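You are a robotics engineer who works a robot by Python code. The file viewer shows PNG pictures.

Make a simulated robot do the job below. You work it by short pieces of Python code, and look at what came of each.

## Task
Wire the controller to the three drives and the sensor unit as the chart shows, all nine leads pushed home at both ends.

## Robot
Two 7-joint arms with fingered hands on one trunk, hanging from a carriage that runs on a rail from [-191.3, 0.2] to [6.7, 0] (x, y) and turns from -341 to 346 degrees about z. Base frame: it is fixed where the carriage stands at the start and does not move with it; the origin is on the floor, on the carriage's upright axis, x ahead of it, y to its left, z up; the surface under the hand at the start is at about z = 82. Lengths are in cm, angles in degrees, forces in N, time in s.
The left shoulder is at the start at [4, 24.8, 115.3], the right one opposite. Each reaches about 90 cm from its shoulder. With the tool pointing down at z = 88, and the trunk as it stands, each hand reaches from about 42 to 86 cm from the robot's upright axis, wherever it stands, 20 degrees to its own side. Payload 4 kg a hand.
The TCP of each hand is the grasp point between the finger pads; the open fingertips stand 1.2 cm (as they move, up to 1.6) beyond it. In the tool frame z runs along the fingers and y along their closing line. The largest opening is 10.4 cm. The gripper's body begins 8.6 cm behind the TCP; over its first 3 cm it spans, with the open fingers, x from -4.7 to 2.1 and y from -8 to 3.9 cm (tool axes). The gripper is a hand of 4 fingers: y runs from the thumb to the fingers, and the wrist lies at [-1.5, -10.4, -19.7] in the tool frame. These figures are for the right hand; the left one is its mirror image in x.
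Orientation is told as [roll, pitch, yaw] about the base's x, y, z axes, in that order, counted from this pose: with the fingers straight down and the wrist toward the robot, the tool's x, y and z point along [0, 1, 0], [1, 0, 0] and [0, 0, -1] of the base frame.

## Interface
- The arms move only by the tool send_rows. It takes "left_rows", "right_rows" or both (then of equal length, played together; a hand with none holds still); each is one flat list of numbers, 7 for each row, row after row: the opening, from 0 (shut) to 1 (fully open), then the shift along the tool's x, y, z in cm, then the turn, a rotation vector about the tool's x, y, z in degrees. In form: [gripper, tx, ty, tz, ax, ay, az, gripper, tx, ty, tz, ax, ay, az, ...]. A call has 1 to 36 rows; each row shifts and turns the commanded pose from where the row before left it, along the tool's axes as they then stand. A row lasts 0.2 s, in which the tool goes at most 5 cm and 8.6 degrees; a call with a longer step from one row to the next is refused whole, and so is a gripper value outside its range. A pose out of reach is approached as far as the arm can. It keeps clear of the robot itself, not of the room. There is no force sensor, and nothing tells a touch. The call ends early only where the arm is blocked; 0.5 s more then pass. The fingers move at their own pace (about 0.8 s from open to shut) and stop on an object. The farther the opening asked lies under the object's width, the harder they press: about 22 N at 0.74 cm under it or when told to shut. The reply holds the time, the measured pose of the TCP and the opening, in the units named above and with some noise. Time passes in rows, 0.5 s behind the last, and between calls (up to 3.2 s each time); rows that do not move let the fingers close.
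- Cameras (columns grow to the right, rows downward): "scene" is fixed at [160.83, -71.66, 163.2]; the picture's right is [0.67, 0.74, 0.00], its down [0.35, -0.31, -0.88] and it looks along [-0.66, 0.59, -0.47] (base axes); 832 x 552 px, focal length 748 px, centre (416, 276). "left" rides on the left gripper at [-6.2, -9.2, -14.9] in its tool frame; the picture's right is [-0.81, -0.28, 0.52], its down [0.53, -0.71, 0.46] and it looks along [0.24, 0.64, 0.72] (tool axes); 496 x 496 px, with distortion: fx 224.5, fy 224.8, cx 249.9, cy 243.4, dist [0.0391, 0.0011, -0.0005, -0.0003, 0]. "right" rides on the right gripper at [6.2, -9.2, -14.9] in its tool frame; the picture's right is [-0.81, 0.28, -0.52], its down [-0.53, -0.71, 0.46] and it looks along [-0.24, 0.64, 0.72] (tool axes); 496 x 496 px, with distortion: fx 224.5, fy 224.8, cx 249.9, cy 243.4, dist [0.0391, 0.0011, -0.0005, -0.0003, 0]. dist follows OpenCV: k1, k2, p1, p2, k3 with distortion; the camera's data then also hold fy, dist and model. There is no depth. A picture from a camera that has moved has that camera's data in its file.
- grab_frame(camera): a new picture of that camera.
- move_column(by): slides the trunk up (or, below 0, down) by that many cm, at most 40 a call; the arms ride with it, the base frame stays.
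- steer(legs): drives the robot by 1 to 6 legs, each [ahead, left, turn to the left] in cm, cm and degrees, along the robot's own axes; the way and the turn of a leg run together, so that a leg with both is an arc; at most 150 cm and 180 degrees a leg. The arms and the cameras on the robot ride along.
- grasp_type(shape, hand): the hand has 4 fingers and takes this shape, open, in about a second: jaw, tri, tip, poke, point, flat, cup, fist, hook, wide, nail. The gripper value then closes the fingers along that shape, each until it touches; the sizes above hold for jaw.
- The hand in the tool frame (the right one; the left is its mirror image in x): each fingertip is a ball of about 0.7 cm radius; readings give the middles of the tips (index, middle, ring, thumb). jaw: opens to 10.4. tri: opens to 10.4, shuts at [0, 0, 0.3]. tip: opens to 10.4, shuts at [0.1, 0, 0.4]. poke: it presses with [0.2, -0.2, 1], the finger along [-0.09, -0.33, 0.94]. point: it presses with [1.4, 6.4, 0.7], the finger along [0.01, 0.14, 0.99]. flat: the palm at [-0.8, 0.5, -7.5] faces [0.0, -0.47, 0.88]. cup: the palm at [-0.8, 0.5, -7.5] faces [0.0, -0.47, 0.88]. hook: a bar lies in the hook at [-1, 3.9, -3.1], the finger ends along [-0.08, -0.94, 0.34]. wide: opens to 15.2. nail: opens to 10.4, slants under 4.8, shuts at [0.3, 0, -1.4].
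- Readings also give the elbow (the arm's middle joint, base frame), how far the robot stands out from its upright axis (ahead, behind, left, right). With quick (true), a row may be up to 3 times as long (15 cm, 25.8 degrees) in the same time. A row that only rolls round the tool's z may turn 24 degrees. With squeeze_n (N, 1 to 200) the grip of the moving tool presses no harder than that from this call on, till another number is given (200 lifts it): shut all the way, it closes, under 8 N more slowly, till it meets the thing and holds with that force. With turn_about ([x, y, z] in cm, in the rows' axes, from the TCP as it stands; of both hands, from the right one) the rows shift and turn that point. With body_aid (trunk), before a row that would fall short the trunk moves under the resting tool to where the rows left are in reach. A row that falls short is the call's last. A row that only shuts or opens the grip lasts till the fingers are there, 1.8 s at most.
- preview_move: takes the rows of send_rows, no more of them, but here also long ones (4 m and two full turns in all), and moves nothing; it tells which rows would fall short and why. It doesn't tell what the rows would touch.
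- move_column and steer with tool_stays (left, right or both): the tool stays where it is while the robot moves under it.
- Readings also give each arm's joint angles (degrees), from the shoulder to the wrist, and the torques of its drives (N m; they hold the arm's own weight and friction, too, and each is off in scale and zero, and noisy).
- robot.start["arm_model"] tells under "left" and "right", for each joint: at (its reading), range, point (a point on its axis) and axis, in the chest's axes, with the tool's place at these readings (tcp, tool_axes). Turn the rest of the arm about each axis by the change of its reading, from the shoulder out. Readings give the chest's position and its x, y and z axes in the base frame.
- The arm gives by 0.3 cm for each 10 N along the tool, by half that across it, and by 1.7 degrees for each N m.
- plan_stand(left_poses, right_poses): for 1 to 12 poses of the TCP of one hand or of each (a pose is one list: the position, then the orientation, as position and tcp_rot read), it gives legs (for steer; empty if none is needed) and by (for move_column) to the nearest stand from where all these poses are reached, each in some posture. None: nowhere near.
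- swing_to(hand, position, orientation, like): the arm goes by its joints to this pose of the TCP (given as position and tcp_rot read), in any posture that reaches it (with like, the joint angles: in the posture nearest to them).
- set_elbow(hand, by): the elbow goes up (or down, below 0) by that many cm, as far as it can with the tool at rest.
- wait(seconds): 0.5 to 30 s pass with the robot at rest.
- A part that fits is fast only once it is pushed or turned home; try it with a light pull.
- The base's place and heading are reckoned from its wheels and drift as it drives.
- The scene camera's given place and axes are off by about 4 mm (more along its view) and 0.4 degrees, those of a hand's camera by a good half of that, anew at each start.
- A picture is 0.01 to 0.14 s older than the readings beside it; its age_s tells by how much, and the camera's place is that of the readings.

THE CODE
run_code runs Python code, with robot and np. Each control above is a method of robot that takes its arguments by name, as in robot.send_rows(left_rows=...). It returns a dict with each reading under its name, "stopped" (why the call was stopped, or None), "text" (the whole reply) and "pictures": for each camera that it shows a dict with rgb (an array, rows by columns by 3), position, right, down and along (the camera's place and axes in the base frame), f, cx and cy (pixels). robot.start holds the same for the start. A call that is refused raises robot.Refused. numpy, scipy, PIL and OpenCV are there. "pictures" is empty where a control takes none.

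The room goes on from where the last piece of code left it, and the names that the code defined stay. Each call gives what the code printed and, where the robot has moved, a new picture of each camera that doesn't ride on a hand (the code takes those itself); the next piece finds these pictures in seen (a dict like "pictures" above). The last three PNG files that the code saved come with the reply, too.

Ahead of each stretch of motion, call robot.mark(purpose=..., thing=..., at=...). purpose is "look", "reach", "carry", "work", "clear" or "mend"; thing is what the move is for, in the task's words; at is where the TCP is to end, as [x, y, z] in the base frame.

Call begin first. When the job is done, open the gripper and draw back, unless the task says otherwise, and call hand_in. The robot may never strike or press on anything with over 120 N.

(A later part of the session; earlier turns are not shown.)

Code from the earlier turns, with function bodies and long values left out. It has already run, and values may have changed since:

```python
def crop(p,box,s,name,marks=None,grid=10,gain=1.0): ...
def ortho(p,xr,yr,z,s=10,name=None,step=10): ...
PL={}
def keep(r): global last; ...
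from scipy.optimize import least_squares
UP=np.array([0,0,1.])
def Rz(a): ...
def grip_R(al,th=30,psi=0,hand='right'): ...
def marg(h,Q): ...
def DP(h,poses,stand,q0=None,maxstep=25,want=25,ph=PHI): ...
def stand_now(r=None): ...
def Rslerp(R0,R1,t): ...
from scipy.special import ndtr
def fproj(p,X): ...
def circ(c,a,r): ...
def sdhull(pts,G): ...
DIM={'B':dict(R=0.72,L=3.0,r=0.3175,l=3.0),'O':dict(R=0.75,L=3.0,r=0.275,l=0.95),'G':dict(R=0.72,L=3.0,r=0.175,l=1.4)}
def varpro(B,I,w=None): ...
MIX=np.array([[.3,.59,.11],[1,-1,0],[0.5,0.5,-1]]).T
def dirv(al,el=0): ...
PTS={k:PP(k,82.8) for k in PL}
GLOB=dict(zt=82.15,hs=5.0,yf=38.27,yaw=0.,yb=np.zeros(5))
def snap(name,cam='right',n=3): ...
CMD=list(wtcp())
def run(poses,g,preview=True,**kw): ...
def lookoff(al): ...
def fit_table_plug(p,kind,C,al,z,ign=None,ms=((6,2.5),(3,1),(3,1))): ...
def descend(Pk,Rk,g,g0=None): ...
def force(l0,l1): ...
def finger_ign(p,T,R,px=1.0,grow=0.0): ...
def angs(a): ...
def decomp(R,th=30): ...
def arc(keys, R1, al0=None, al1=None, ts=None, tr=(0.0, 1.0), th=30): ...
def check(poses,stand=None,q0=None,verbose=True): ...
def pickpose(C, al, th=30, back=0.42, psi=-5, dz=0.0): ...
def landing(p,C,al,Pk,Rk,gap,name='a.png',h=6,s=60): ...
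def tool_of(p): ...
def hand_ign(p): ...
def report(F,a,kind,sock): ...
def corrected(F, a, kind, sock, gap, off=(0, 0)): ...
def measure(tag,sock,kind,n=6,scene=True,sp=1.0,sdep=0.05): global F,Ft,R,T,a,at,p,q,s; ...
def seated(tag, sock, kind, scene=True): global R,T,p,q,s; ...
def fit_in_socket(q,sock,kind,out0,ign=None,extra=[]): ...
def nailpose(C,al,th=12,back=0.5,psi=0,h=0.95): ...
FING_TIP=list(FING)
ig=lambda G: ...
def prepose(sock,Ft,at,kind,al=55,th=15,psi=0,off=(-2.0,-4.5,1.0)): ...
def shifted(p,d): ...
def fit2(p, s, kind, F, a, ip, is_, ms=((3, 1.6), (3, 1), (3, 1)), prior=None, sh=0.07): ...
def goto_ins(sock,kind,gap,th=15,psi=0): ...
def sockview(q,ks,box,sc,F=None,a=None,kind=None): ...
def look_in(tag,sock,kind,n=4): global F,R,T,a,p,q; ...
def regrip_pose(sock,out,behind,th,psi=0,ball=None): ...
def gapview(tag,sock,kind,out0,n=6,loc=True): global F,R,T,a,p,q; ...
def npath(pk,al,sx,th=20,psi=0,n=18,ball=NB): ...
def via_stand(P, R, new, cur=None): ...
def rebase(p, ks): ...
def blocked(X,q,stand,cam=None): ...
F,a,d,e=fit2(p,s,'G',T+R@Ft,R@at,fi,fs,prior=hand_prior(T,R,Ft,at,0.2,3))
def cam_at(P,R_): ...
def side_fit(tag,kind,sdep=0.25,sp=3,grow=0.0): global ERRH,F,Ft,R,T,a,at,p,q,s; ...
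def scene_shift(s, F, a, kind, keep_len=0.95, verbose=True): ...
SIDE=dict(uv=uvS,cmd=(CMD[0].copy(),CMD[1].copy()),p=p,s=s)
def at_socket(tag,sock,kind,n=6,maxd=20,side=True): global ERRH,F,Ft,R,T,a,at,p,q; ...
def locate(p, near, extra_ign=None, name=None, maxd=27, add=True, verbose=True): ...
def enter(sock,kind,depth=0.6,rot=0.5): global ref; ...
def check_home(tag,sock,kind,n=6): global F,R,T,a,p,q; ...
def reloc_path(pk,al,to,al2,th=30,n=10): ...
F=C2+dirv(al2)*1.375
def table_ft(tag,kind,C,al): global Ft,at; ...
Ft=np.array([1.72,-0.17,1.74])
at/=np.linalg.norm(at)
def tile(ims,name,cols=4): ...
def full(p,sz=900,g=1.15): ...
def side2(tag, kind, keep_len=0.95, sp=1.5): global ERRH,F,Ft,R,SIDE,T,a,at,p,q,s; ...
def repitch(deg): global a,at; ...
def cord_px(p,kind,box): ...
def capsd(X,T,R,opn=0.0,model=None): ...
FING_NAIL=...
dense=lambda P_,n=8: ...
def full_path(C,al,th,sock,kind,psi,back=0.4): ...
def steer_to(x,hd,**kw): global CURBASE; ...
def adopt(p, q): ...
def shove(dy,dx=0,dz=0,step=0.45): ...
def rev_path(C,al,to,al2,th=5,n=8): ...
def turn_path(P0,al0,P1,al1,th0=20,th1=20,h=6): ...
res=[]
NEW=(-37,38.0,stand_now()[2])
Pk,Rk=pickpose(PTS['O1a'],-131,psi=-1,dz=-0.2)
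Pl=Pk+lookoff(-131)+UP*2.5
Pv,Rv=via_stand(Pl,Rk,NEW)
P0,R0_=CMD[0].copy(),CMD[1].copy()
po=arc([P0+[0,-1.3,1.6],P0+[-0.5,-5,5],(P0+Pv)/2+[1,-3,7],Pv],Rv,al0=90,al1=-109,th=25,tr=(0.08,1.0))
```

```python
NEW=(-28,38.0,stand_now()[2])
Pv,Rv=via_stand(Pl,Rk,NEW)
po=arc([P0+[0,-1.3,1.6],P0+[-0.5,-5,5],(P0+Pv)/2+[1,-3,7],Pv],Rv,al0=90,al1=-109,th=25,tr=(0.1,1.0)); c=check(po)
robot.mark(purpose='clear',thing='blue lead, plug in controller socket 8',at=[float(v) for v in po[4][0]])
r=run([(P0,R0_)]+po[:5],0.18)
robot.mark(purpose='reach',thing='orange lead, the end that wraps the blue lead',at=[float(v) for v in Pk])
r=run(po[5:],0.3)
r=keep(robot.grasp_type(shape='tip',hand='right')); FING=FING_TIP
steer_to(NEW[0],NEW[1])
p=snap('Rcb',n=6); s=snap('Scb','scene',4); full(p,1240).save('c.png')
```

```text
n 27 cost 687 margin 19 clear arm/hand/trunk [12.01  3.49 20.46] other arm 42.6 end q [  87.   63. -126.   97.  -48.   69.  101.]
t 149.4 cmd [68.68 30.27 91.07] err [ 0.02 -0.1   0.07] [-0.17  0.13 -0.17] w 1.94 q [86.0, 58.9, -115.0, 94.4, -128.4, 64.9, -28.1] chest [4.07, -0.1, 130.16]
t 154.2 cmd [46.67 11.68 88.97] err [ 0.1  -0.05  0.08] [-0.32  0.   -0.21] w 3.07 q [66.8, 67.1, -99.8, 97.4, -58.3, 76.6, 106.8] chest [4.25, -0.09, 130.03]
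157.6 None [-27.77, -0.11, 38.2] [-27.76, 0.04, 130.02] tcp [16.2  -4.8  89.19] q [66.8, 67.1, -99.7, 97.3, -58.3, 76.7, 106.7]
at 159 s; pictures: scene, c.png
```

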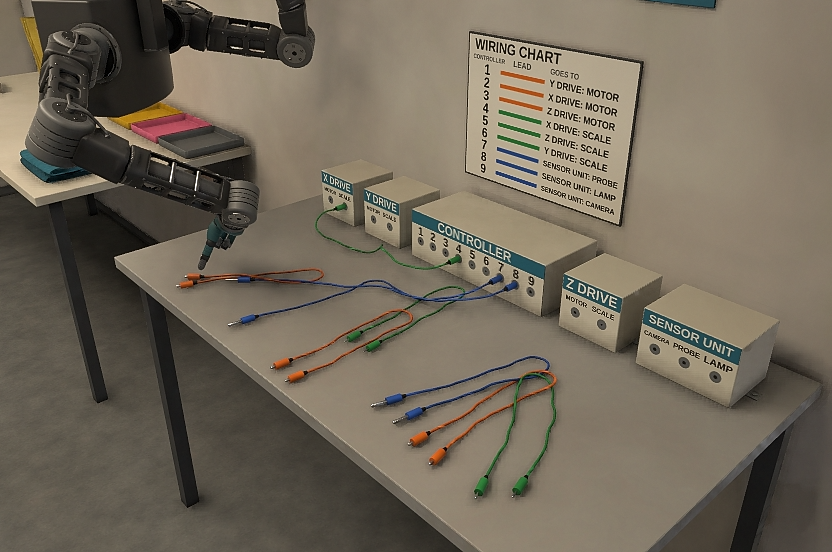

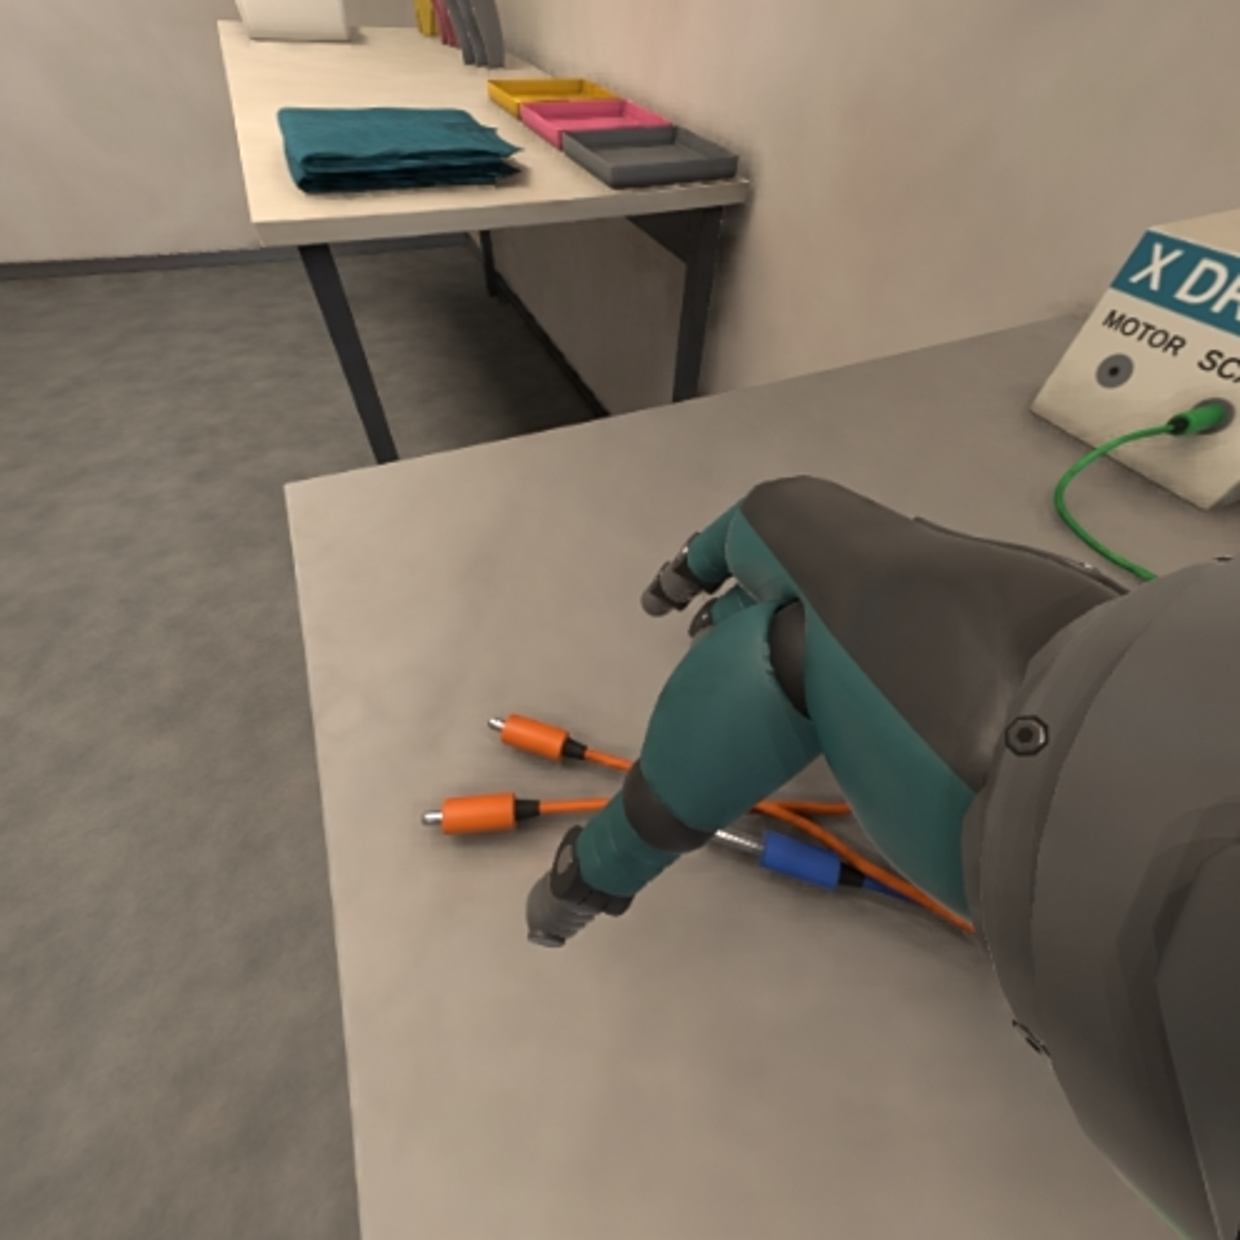

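```python
T,R=tool_of(p); ERR=T-CMD[0]; print('ERR',ERR); hi=hand_ign(p)
for k in ('O1a','O1b','B1a'):
    C_,a_,e=fit_table_plug(p,k[0],PTS[k],PL[k][1],82.39,hi); print(k,C_,a_,e,C_-PTS[k]); PTS[k]=C_; PL[k]=(C_,a_)
C,al=PL['O1a']; KIND='O'
Pk,Rk=pickpose(C,al,back=0.15,psi=-1,dz=-0.25); Pk=Pk-(ERR-[0,0,0.14])
landing(p,C,al,Pk+ERR,Rk,2.0,name='b.png')
ref=dict(last)
po=descend(Pk,Rk,0.21); po=[(CMD[0]+(po[0][0]-CMD[0])*t,Rslerp(CMD[1],Rk,t*0.6)) for t in (0.2,0.45,0.72)]+[(po[0][0],Rslerp(CMD[1],Rk,0.75))]+po[1:]
if e<12:
    r=run(po,0.2,squeeze_n=200)
    print(force(ref,last)[0], last['right_fingertips'])
    p=snap('Rcc',n=4); tile([crop(p,(190,235,290,335),8,None,gain=1.3),crop(p,(190,200,430,440),4,None,gain=1.3,grid=20)],'a.png',2)
```

```text
ERR [-0.04 -0.02 -0.07]
O1a [12.24 -7.02 82.39] -132.67057115751192 4.499989006690902 [-0.15 -0.07 -0.  ]
O1b [ 14.58 -10.15  82.39] -109.0241334719822 4.892667656522266 [-0.08 -0.07 -0.  ]
B1a [21.28  0.7  82.39] -131.84922827086456 2.966813697697146 [-0.28 -0.16 -0.  ]
t 162.5 cmd [12.57 -6.54 83.03] err [0.02 0.01 0.1 ] [-0.21  0.06 -0.14] w 2.21 q [59.8, 66.4, -102.1, 97.3, -60.3, 67.8, 104.3] chest [-27.78, 0.04, 130.02]
[1.9  0.51 5.43] [[0.16, 1.05, 0.21], [-0.9, -0.35, -4.95], [-2.48, -0.72, -5.76], [0.09, -1.4, 0.11]]
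at 163 s; pictures: scene, b.png, a.png
```

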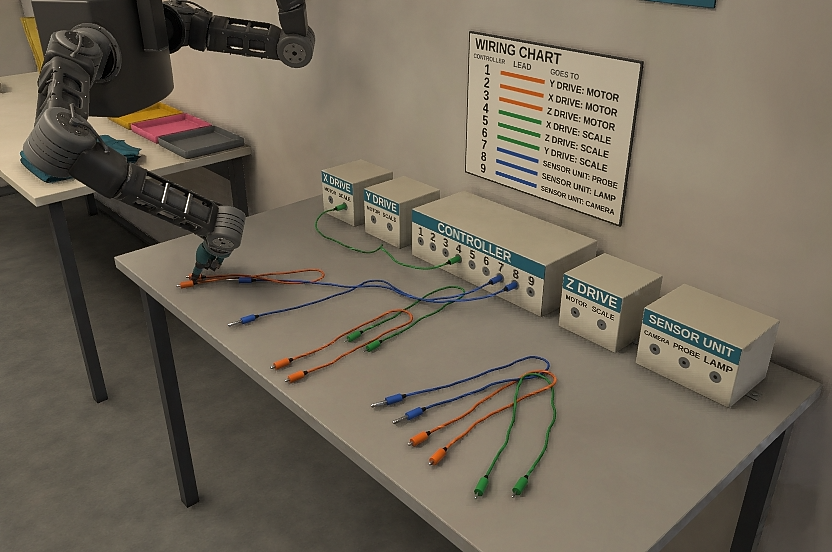

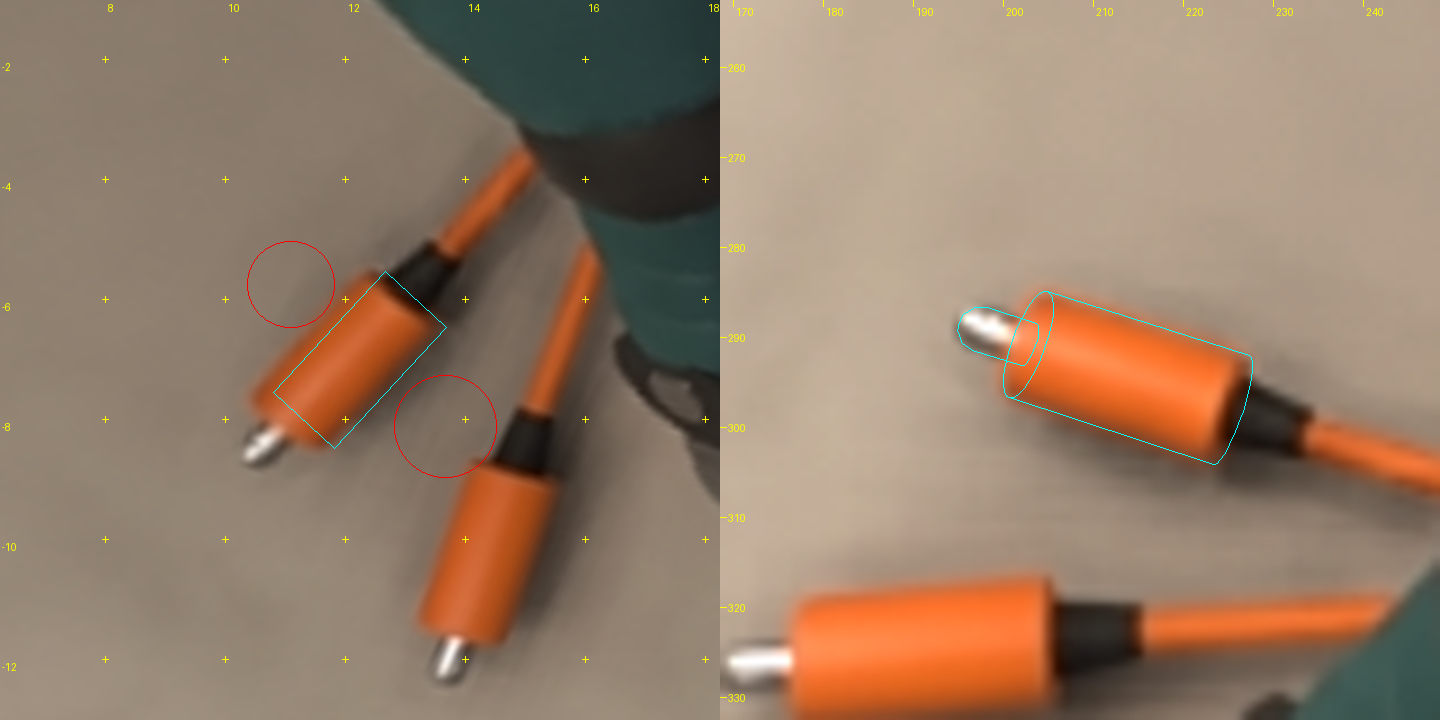

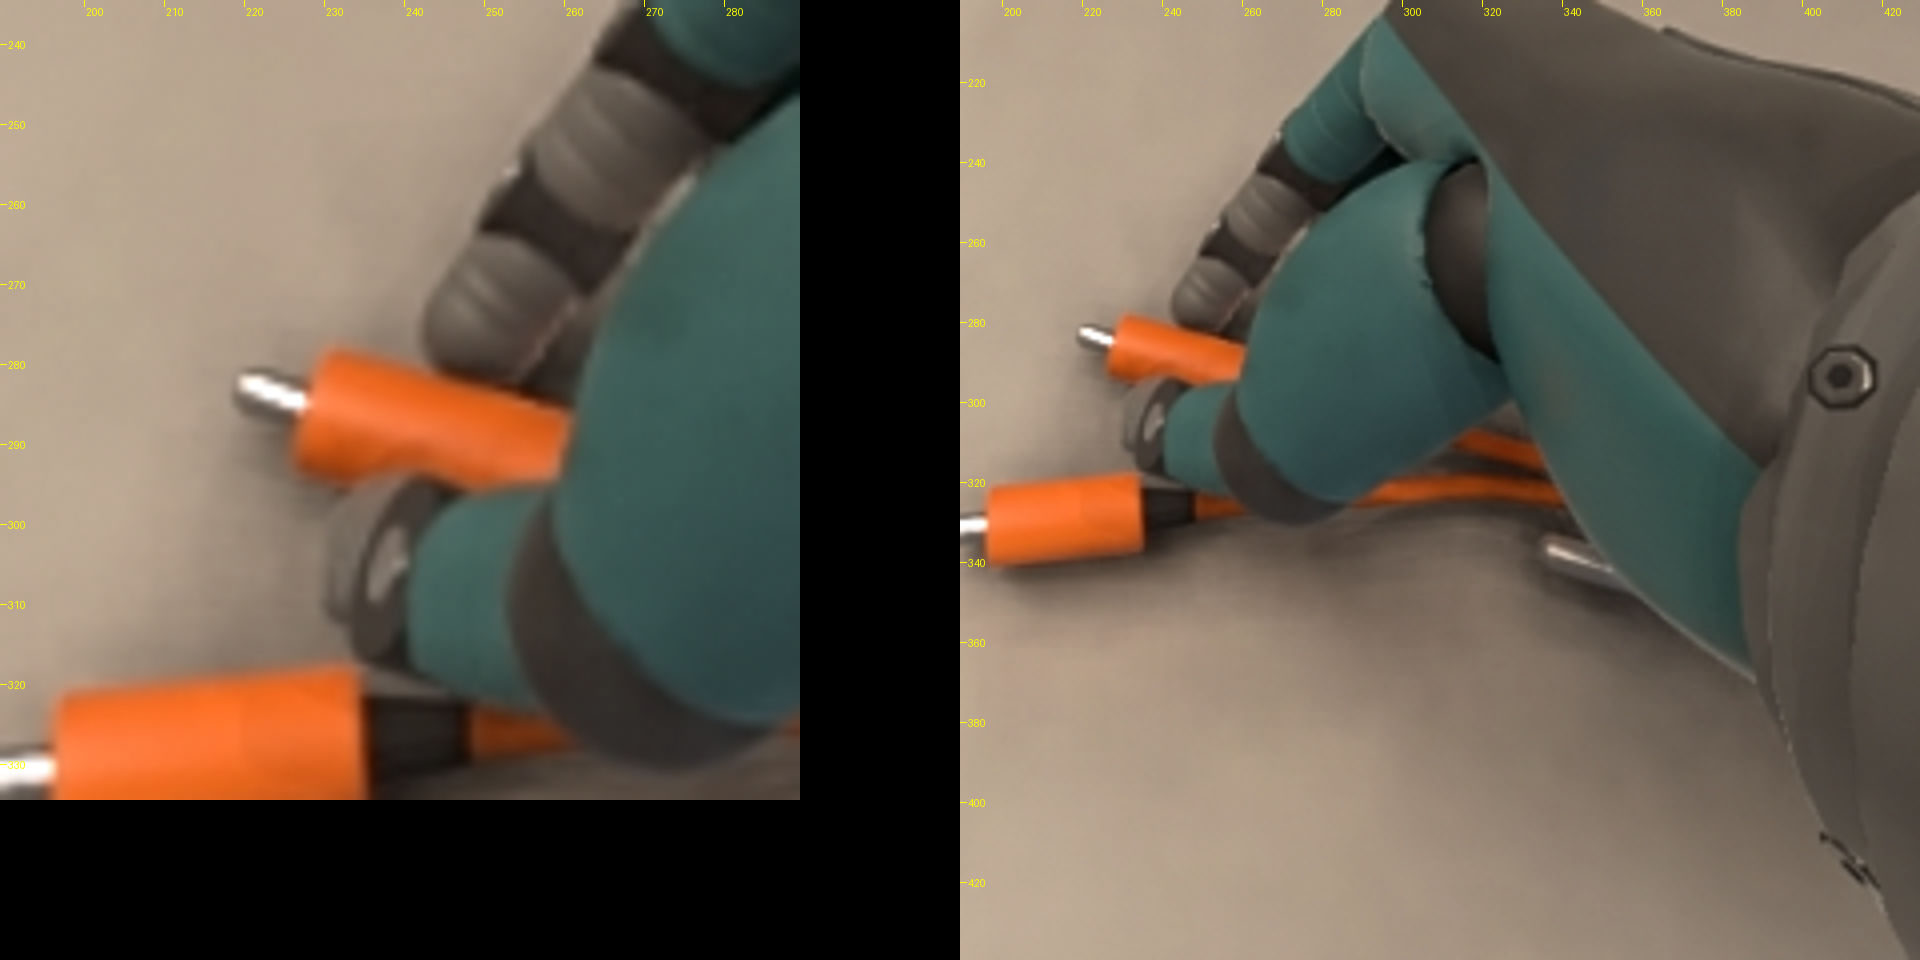

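```python
Pk=CMD[0]-UP*0.17; Rk=CMD[1].copy()
Pd,Rd=pickpose(np.array([29.8,-13.2,82.39]),-95,back=0.15,psi=-1,dz=0.25); Pd=Pd-(ERR-[0,0,0.14])
X3=np.array([31,11,0.]); pol=lambda r,b,h: X3+dirv(b)*r+UP*(Pk[2]+h)
up=[(Pk+UP*0.5,Rk),(Pk+UP*1.4+[0.1,0.1,0],Rk)]
save=list(CMD); CMD[:]=up[-1]
po=arc([pol(24,-135,7),pol(22.3,-124,12),pol(22.3,-105,11.5),pol(23.6,-94,5),Pd+UP*1.2],Rd,al0=-132,al1=-95)+[(Pd,Rd)]; CMD[:]=save
c=check(up+po); print(np.round([x[0] for x in po],1))
r=run([(Pk,Rk)],0.2)
r=keep(robot.send_rows(right_rows=[0,0,0,0,0,0,0],squeeze_n=12)); print(r['right_gripper_width'],r['right_fingertips'][0],r['right_fingertips'][3],force(ref,last)[0])
robot.mark(purpose='carry',thing='orange lead, lift one end over the blue lead to unhook them',at=[float(v) for v in Pd])
r=run(up+po,0); print(last['right_fingertips'][0],last['right_fingertips'][3])
s=snap('Scd','scene',4); ortho(s,(0,66),(-16,34),GLOB['zt']+0.25,20,'a.png',5)
```

```text
n 12 cost 258 margin 16 clear arm/hand/trunk [12.38  1.84 20.93] other arm 42.6 end q [  75.   50. -119.   65.  -65.   92.   62.]
[[ 12.9  -6.1  86.3]
 [ 14.2  -6.   90.2]
 [ 16.4  -6.7  93.6]
 [ 19.9  -8.   94.8]
 [ 23.6  -9.8  94.6]
 [ 26.9 -11.4  93.1]
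 [ 28.8 -12.3  89.6]
 [ 29.6 -12.6  86.4]
 [ 29.8 -12.6  84.7]
 [ 29.8 -12.6  83.5]]
t 163.4 cmd [12.57 -6.54 82.86] err [ 0.18 -0.01  0.39] [-0.01  0.28 -0.04] w 1.82 q [59.9, 66.4, -102.0, 97.3, -60.1, 68.0, 104.3] chest [-27.74, 0.01, 130.03]
0.6 [0.03, 1.31, 0.5] [0.13, -1.4, 0.38] [-1.3   2.07 14.22]
t 167.2 cmd [ 29.8  -12.64  83.53] err [-0.04 -0.06 -0.06] [-0.13 -0.29 -0.21] w 0.37 q [64.9, 52.4, -101.4, 65.1, -74.6, 97.7, 64.5] chest [-27.8, 0.03, 130.03]
[0.14, 1.04, 0.51] [0.1, -1.19, 0.24]
at 167 s; pictures: scene, a.png
```

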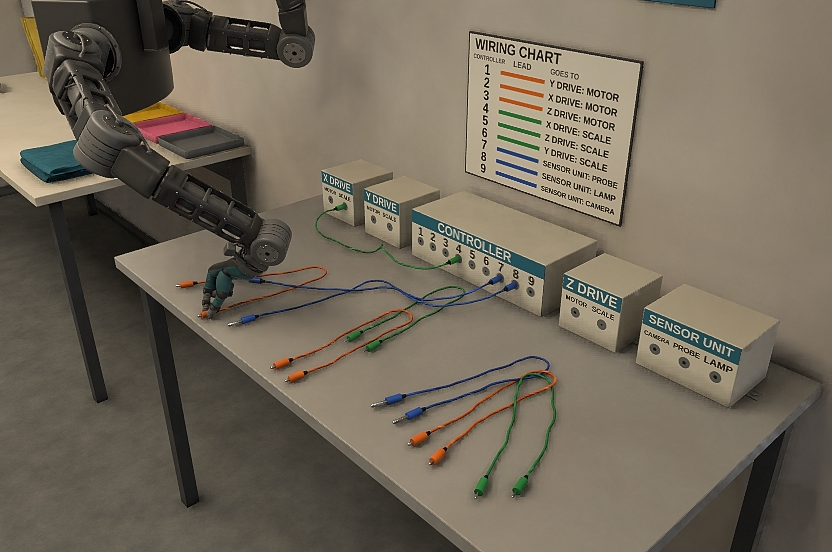

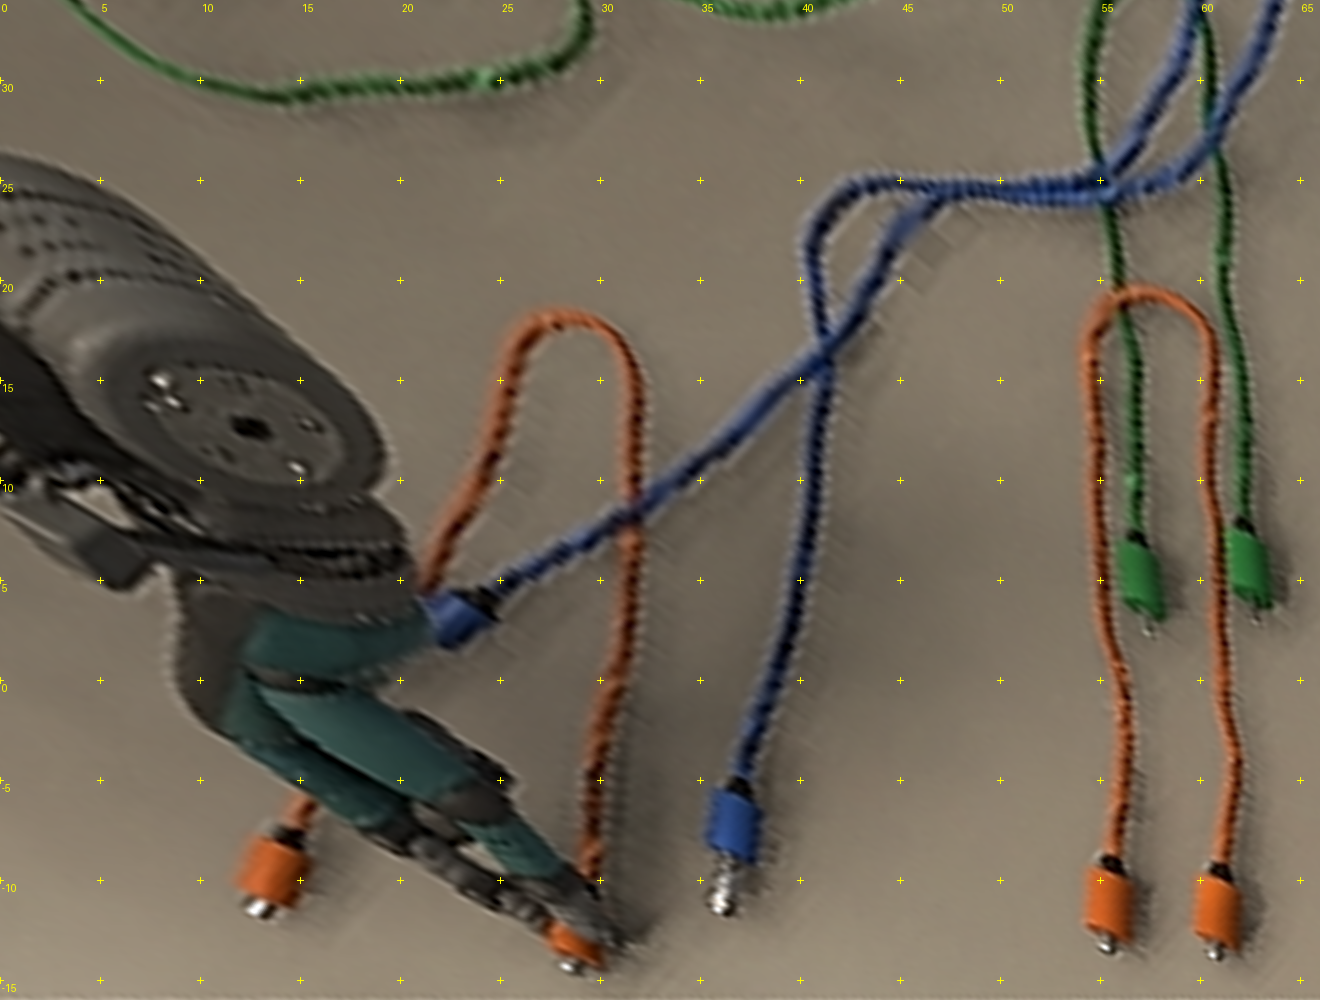

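```python
P0,R0_=CMD[0].copy(),CMD[1].copy(); C,al=PL['O1b']
Pk,Rk=nailpose(C,al,20,0.55,0,0.62); Pl=Pk+lookoff(al)+UP*2.5
robot.mark(purpose='clear',thing='orange lead, unhooked end',at=[float(v) for v in P0+UP*4])
r=run([(P0-UP*0.2,R0_)],0.0); r=run([(P0-UP*0.2,R0_),(P0+UP*0.8,R0_),(P0+UP*2.5+[-0.3,0.3,0],R0_)],0.24)
robot.mark(purpose='reach',thing='orange lead, plug for the X drive motor socket',at=[float(v) for v in Pk])
po=arc([(CMD[0]+Pl)/2+UP*2.2,Pl],Rk,al0=-95,al1=-109,th=25); check(po); r=run(po,0.3)
r=keep(robot.grasp_type(shape='nail',hand='right')); FING=FING_NAIL
p=snap('Rce',n=6); s=snap('Sce','scene',6); T,R=tool_of(p); ERR=T-CMD[0]; print(ERR)
C,al,e=fit_table_plug(p,'O',C,al,82.39,hand_ign(p)); print(C,al,e)
tile([full(p,900),ortho(s,(4,44),(-16,24),GLOB['zt']+0.25,22,None,5)],'a.png',2)
```

```text
t 167.9 cmd [ 29.8  -12.64  83.33] err [-0.   -0.07  0.03] [-0.12 -0.19 -0.21] w 0.52 q [64.8, 52.3, -101.4, 65.1, -74.6, 97.5, 64.5] chest [-27.78, 0.03, 130.04]
t 169.6 cmd [ 29.5  -12.34  86.03] err [-0.01 -0.12 -0.09] [-0.12 -0.19 -0.21] w 2.66 q [67.1, 55.3, -100.7, 70.5, -74.5, 99.5, 67.4] chest [-27.8, 0.04, 130.03]
n 5 cost 192 margin 15 clear arm/hand/trunk [16.36  5.69 21.85] other arm 42.6 end q [ 59.  68. -92. 100. -70.  82.  88.]
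t 171.8 cmd [16.98 -7.5  87.01] err [-0.05 -0.12  0.02] [ 0.19 -0.07  0.02] w 3.14 q [64.8, 68.3, -98.9, 100.3, -67.5, 79.9, 87.2] chest [-27.79, 0.04, 129.97]
[-0.09 -0.23  0.06]
[ 14.44 -10.11  82.39] -111.49656777834419 5.218775659140418
at 174 s; pictures: scene, a.png
```

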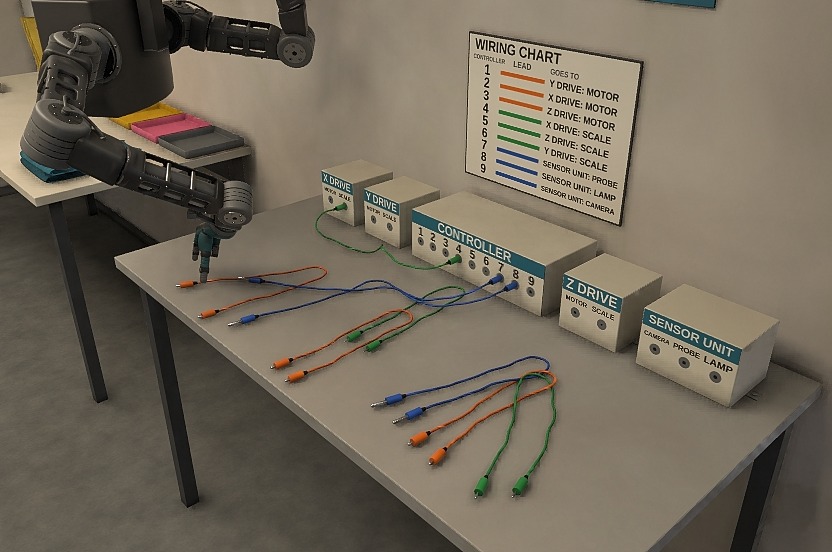

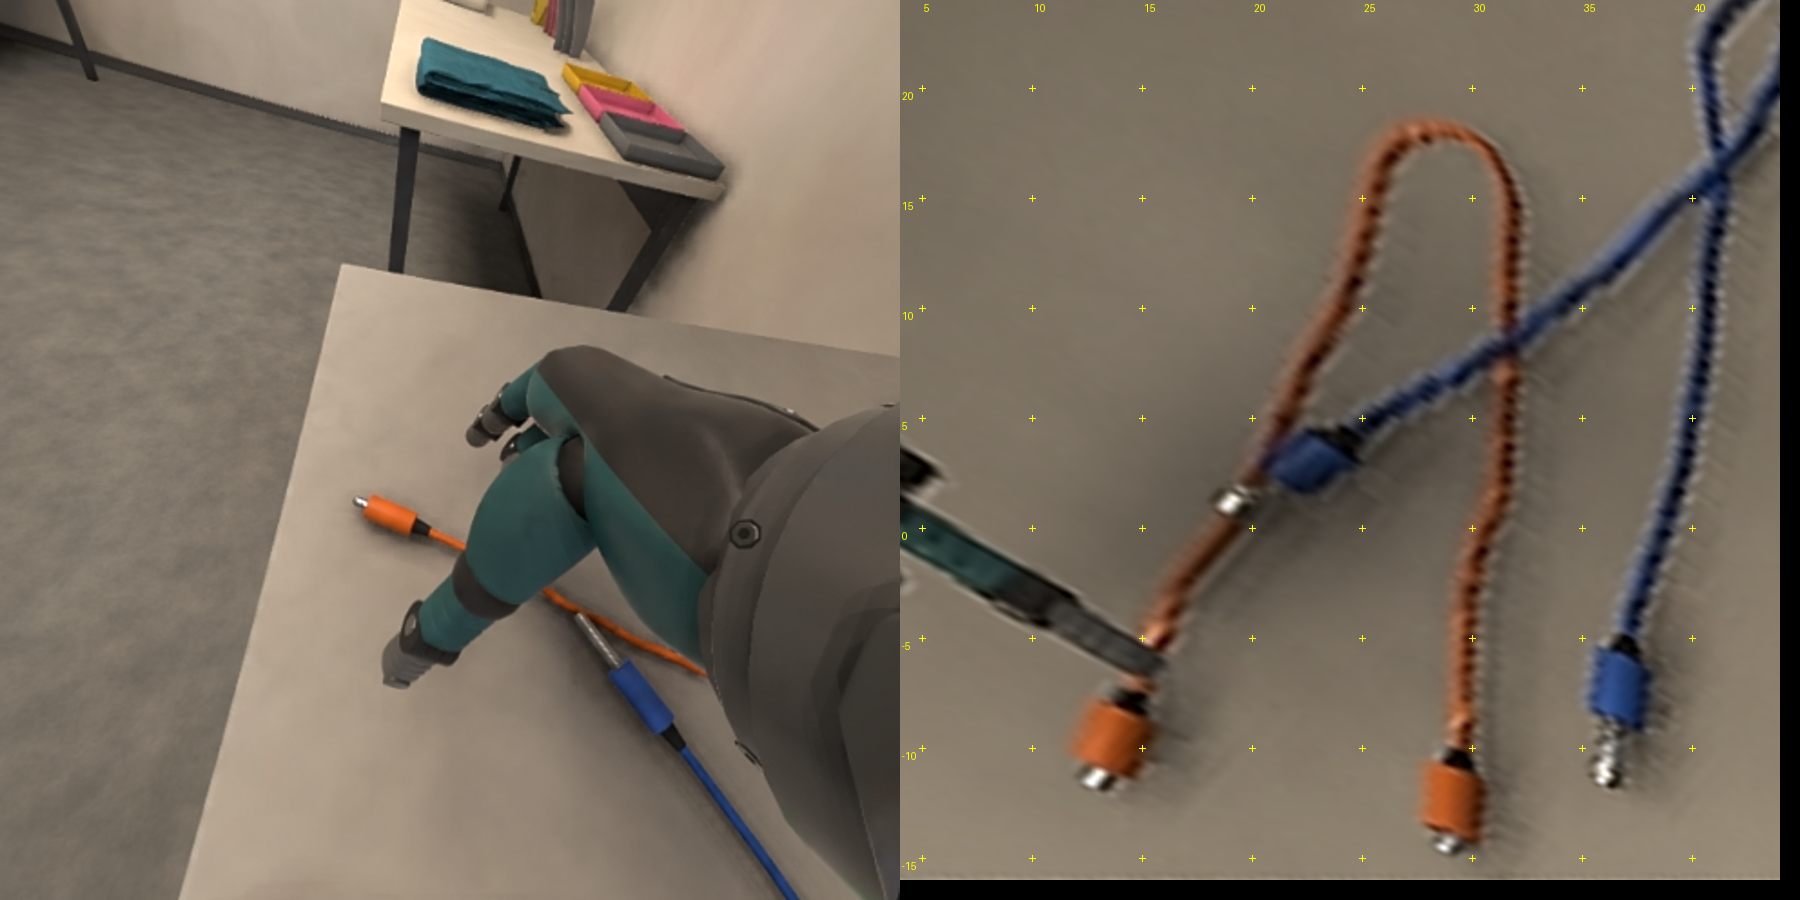

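```python
def npick(C,al,kind,tag,th=20,back=0.65,h=0.62,g=0.21,psi=0):
    # from the look pose: down onto the table around the plug, and shut
    global ref,p,KIND
    KIND=kind; Pk,Rk=nailpose(C,al,th,back=back,psi=psi,h=h); Pk=Pk-ERR
    po=descend(Pk,Rk,g); fr=(0.2,0.45,0.72) if last['right_gripper_width']>5 else (0.45,)
    po=[(CMD[0]+(po[0][0]-CMD[0])*t,Rslerp(CMD[1],Rk,t*0.6)) for t in fr]+[(po[0][0],Rslerp(CMD[1],Rk,0.75))]+po[1:]
    ref=dict(last); r=run(po,g,squeeze_n=200)
    if r is None: return False
    f=force(ref,last)[0]; p=snap('R'+tag,n=3); T,R=tool_of(p); tp=np.array(last['right_fingertips'])
    C2,al2,e=fit_table_plug(p,kind,C,al,82.39,finger_ign(p,T,R)); mid=T+R@(tp[0]+tp[3])/2; F_=C2+dirv(al2)*1.375
    beh,lat=(F_-mid)@dirv(al2),(mid-F_)@np.cross(dirv(al2),UP)
    print('on the table F',f,'pinch behind the front %.2f lateral %.2f above %.2f, plug turned %.1f, rms %.1f'%(beh,lat,mid[2]-82.39,al2-al,e))
    crop(p,(190,230,300,340),7,'b.png',gain=1.3)
    if not(1.4<beh<2.35 and abs(lat)<0.45 and mid[2]-82.39<0.62 and f[2]>3): return False
    for i in range(2):
        r=keep(robot.send_rows(right_rows=[0,0,0,0,0,0,0],squeeze_n=16)); tp=np.array(last['right_fingertips']); d=np.linalg.norm(tp[0]-tp[3]); print('shut',r['time'],r['right_gripper_width'],tp[0],tp[3])
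        if d<2.6: break
    table_ft(tag+'2',kind,C2,al2); return True
def lift(ds=(0.5,1.3,2.3),lean=(0,0,0)):
    P0,R0_=CMD[0].copy(),CMD[1].copy(); return [(P0+UP*d+np.array(lean)*(d/ds[-1])**2,R0_) for d in ds]
def after(up,fn):
    save=[CMD[0].copy(),CMD[1].copy()]; CMD[:]=up[-1]
    try: return fn()
    finally: CMD[:]=save
ok=npick(C,al,'O','cf')
if ok:
    robot.mark(purpose='carry',thing='orange lead, plug to the X drive motor socket',at=[3.8,35.5,85.6])
    Pp,Rp=prepose('Xm',Ft,at,'O',al=55,th=20); up=lift()
    po=after(up,lambda:arc([up[-1][0]+[-0.5,3,6],np.array([9,8,94.]),np.array([2,23,92.]),Pp],Rp,al0=-110,al1=55,th=20,tr=(0.02,0.95)))
    c,Q=check(up+po); print('scene view clear by',blocked(Pp+Rp@Ft,Q[-1],stand_now()))
    r=run(up,0); print(last['right_fingertips'][0],last['right_fingertips'][3])
    if last['right_gripper_width']>0.55 and c<3000:
        r=run(po,0,squeeze_n=200); print(last['right_fingertips'][0],last['right_fingertips'][3]); side2('cg','O')
```

```text
t 177.8 cmd [14.59 -9.48 80.85] err [0.29 0.04 0.33] [ 0.02 -0.22 -0.31] w 2.48 q [58.2, 66.9, -100.9, 97.5, -69.2, 71.7, 85.1] chest [-27.71, 0.04, 130.01]
on the table F [ 2.27 -0.02 10.97] pinch behind the front 2.28 lateral -0.43 above 0.47, plug turned 0.3, rms 4.6
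shut 178.5 1.09 [ 0.44  1.02 -1.63] [ 0.39 -1.27 -1.72]
on the table [ 2.45 -0.12 -0.43] [0.94 0.01 0.34] 4.1
n 26 cost 819 margin 8 clear arm/hand/trunk [11.88  0.51 11.21] other arm 12.1 end q [  82.  -15. -124.   84. -114.   95.    7.]
scene view clear by 16.62285015526163
t 179.6 cmd [14.59 -9.48 83.15] err [0.06 0.01 0.02] [ 0.06 -0.13 -0.21] w 0.85 q [59.6, 69.0, -100.1, 100.6, -69.2, 73.4, 86.7] chest [-27.88, 0.02, 129.93]
[0.47, 0.98, -1.41] [0.34, -1.42, -1.49]
t 184.7 cmd [ 0.11 31.67 86.48] err [ 0.   0.1 -0. ] [0.11 0.29 0.16] w 0.83 q [69.9, -8.5, -113.0, 83.6, -130.0, 104.7, 0.2] chest [-27.87, 0.01, 129.96]
[0.47, 0.98, -1.41] [0.33, -1.27, -1.61]
was [ 2.45 -0.12 -0.43] [0.94 0.01 0.34]
hand only [ 2.43 -0.1  -0.3 ] [0.94 0.02 0.34] 6.3
{'c': array([-0.04, -0.31]), 'y': array([0.12, 0.04]), 'yc': array([ 0.04, -0.2 ])} front at [309.44 198.23]
depth, hand shift [-0.03  0.    0.02  0.02]
Ft [ 2.44 -0.12 -0.32] at [0.94 0.02 0.34] angles [54.36 -0.08] T-CMD [0.05 0.17 0.02]
at 185 s; pictures: scene, b.png, a.png
```

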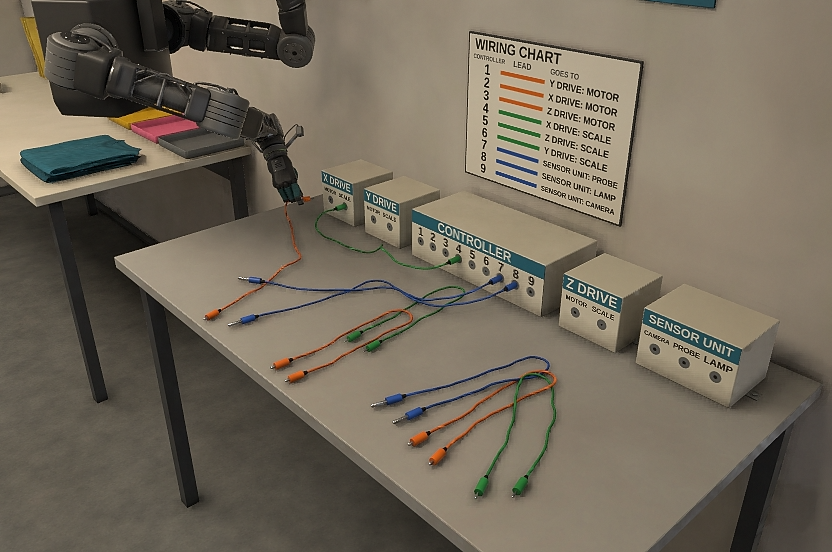

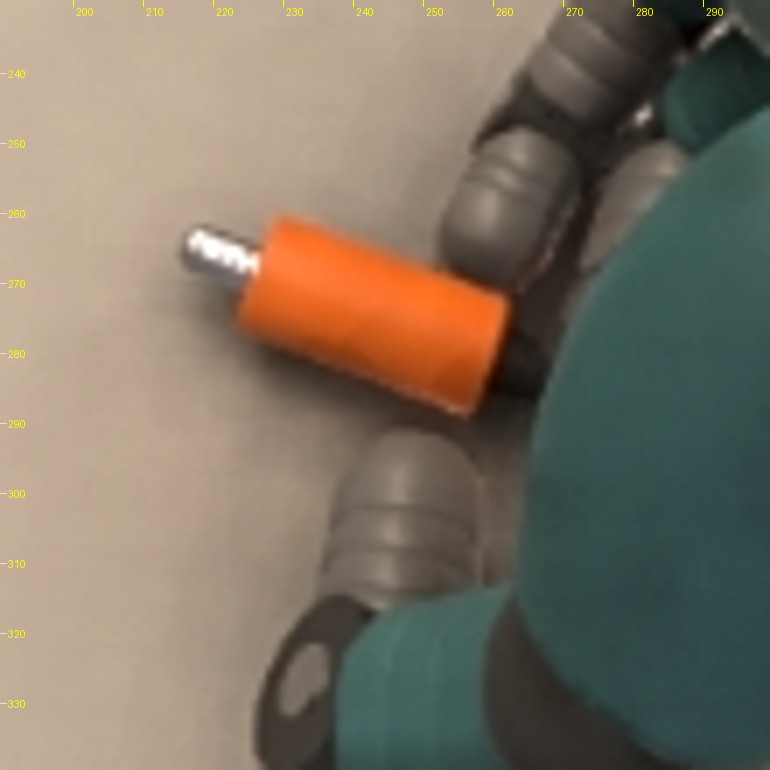

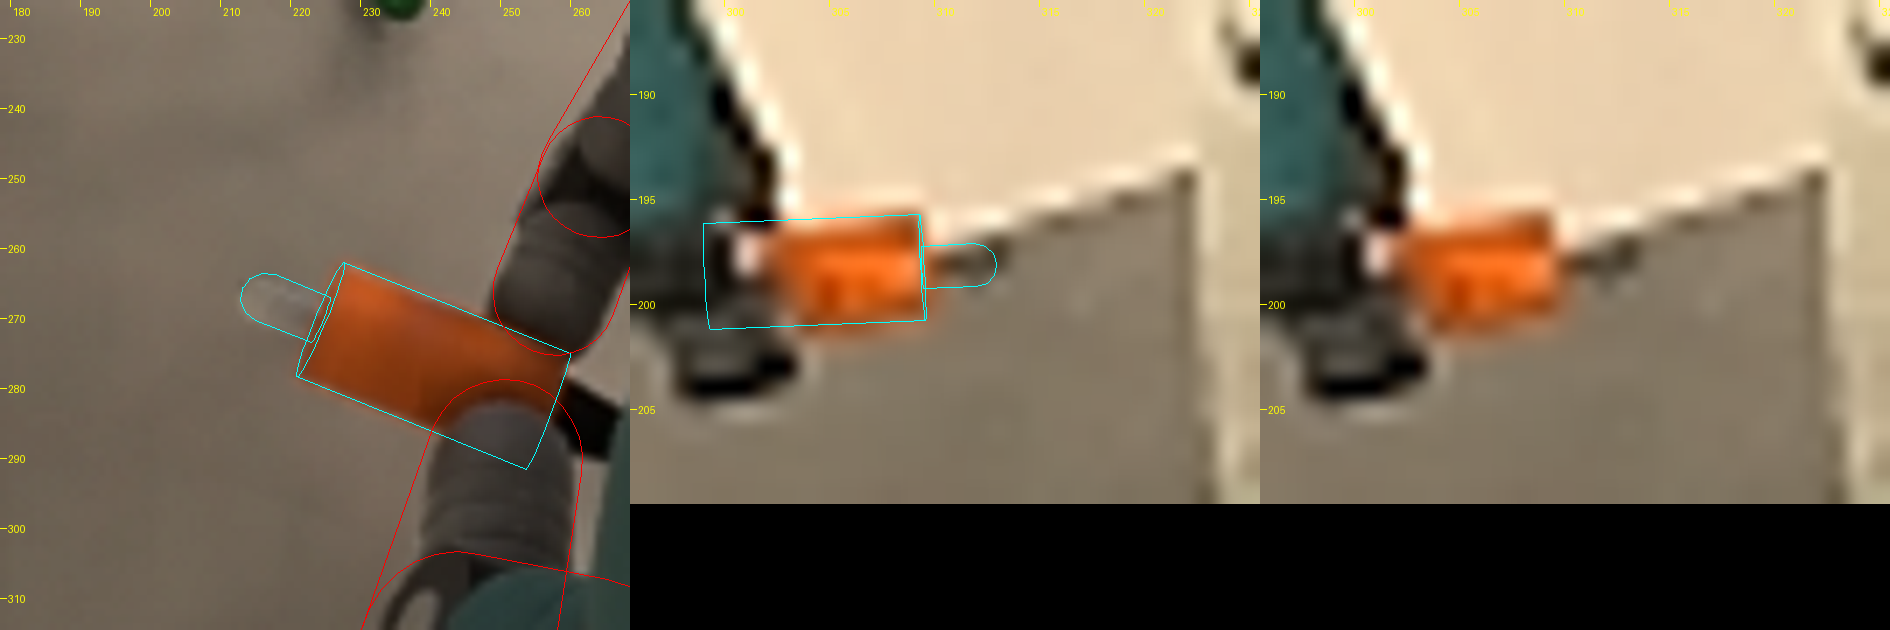

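```python
def scene_shift3(s,F,a,kind,keep_len=0.95):
    # offset (px) and turn (deg, clockwise in the picture) of the front part of the plug's body
    D=DIM[kind]; hull=fproj(s,np.vstack([circ(F,a,D['R']),circ(F-a*D['L'],a,D['R'])])); e=fproj(s,[F,F-a*keep_len]); d=e[0]-e[1]; L=np.linalg.norm(d); d/=L; n=np.array([-d[1],d[0]])
    H=lambda x:(hull-e[0])@Rz(x[2])[:2,:2].T+e[0]+x[:2]; x=np.zeros(3); out={}
    for it in range(3):
        c=e[0]+x[:2]; X,Y=np.meshgrid(np.arange(int(c[0])-14,int(c[0])+15),np.arange(int(c[1])-14,int(c[1])+15)); G=np.c_[X.ravel(),Y.ravel()].astype(float)
        k=(sdhull(H(x),G)<2.2)&((G-c)@d>-L); G=G[k]; I=s['flt'][G[:,1].astype(int),G[:,0].astype(int)]@MIX; gn=(G-G.mean(0))/G.std(0); tb=((G-c)@n)/3
        def f(y,ch):
            sd=sdhull(H(y),G); r=[[y[2]/4*5]]
            if 'y' in ch: cv=ndtr(-sd/0.4); r.append(varpro(np.c_[1-cv,gn*(1-cv)[:,None],cv,cv*tb,cv*tb**2],I[:,:1]).ravel())
            if 'c' in ch: cv=ndtr(-sd/0.85); r.append(varpro(np.c_[1-cv,cv],I[:,1:]).ravel())
            return np.concatenate(r)
        for ch in ('c','y','yc'): out[ch]=least_squares(f,x,args=(ch,),x_scale=[1,1,10],loss='soft_l1',f_scale=8).x
        x=out['yc']
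    print({k:v.round(2) for k,v in out.items()}); return e[0]+x[:2],x[2]
uv,ph=scene_shift3(s,F,a,'O',1.5)
```

```text
{'c': array([ 0.  , -0.31, -4.45]), 'y': array([ 0.41, -0.12, -8.11]), 'yc': array([ 0.08, -0.25, -5.29])}
at 185 s; pictures: none, as the robot has not moved
```

```python
repitch(4.6); SIDE['uv']=uv
Pi,Ri=goto_ins('Xm','O',0.8,th=20); print(Pi)
po=arc([(CMD[0]+Pi)/2+[0.6,-0.5,0],Pi],Ri,al0=55,al1=90,th=20); check(po)
r=run(po,0); print(last['right_fingertips'][0],last['right_fingertips'][3])
at_socket('ch','Xm','O',maxd=26)
```

```text
at [ 0.96 -0.02  0.28] [56.74  3.85]
[ 3.8  34.62 85.73]
n 6 cost 218 margin 11 clear arm/hand/trunk [10.52  3.75 10.95] other arm 13.9 end q [  77.   -0. -119.   91. -140.   85.  -27.]
t 186.4 cmd [ 3.8  34.62 85.73] err [ 0.04  0.05 -0.08] [-0.03 -0.01 -0.09] w 0.84 q [73.9, 0.7, -115.7, 90.0, -143.0, 86.7, -29.1] chest [-27.9, 0.15, 129.94]
[0.47, 0.98, -1.41] [0.44, -1.34, -1.59]
as read [ 0.05  0.02 -0.12]
located on ['Xm'] dropped ['Ym'] shift [ 0.18  0.07  0.03  0.    0.   -0.01] sd [0.06 0.01 0.1 ] res [0.]
located [ 0.24  0.09 -0.09] [-0.06 -0.05 -0.15]
depth from the side view [-0.22 -0.01  0.    0.02]
was [ 2.49 -0.23 -0.5 ] [ 0.96 -0.02  0.28]
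now [ 2.54 -0.16 -0.43] [0.96 0.01 0.29] 4.3
tip-socket [ 0.19 -0.8   0.01] yaw -2.1 pitch -0.7
at 186 s; pictures: scene, a.png
```

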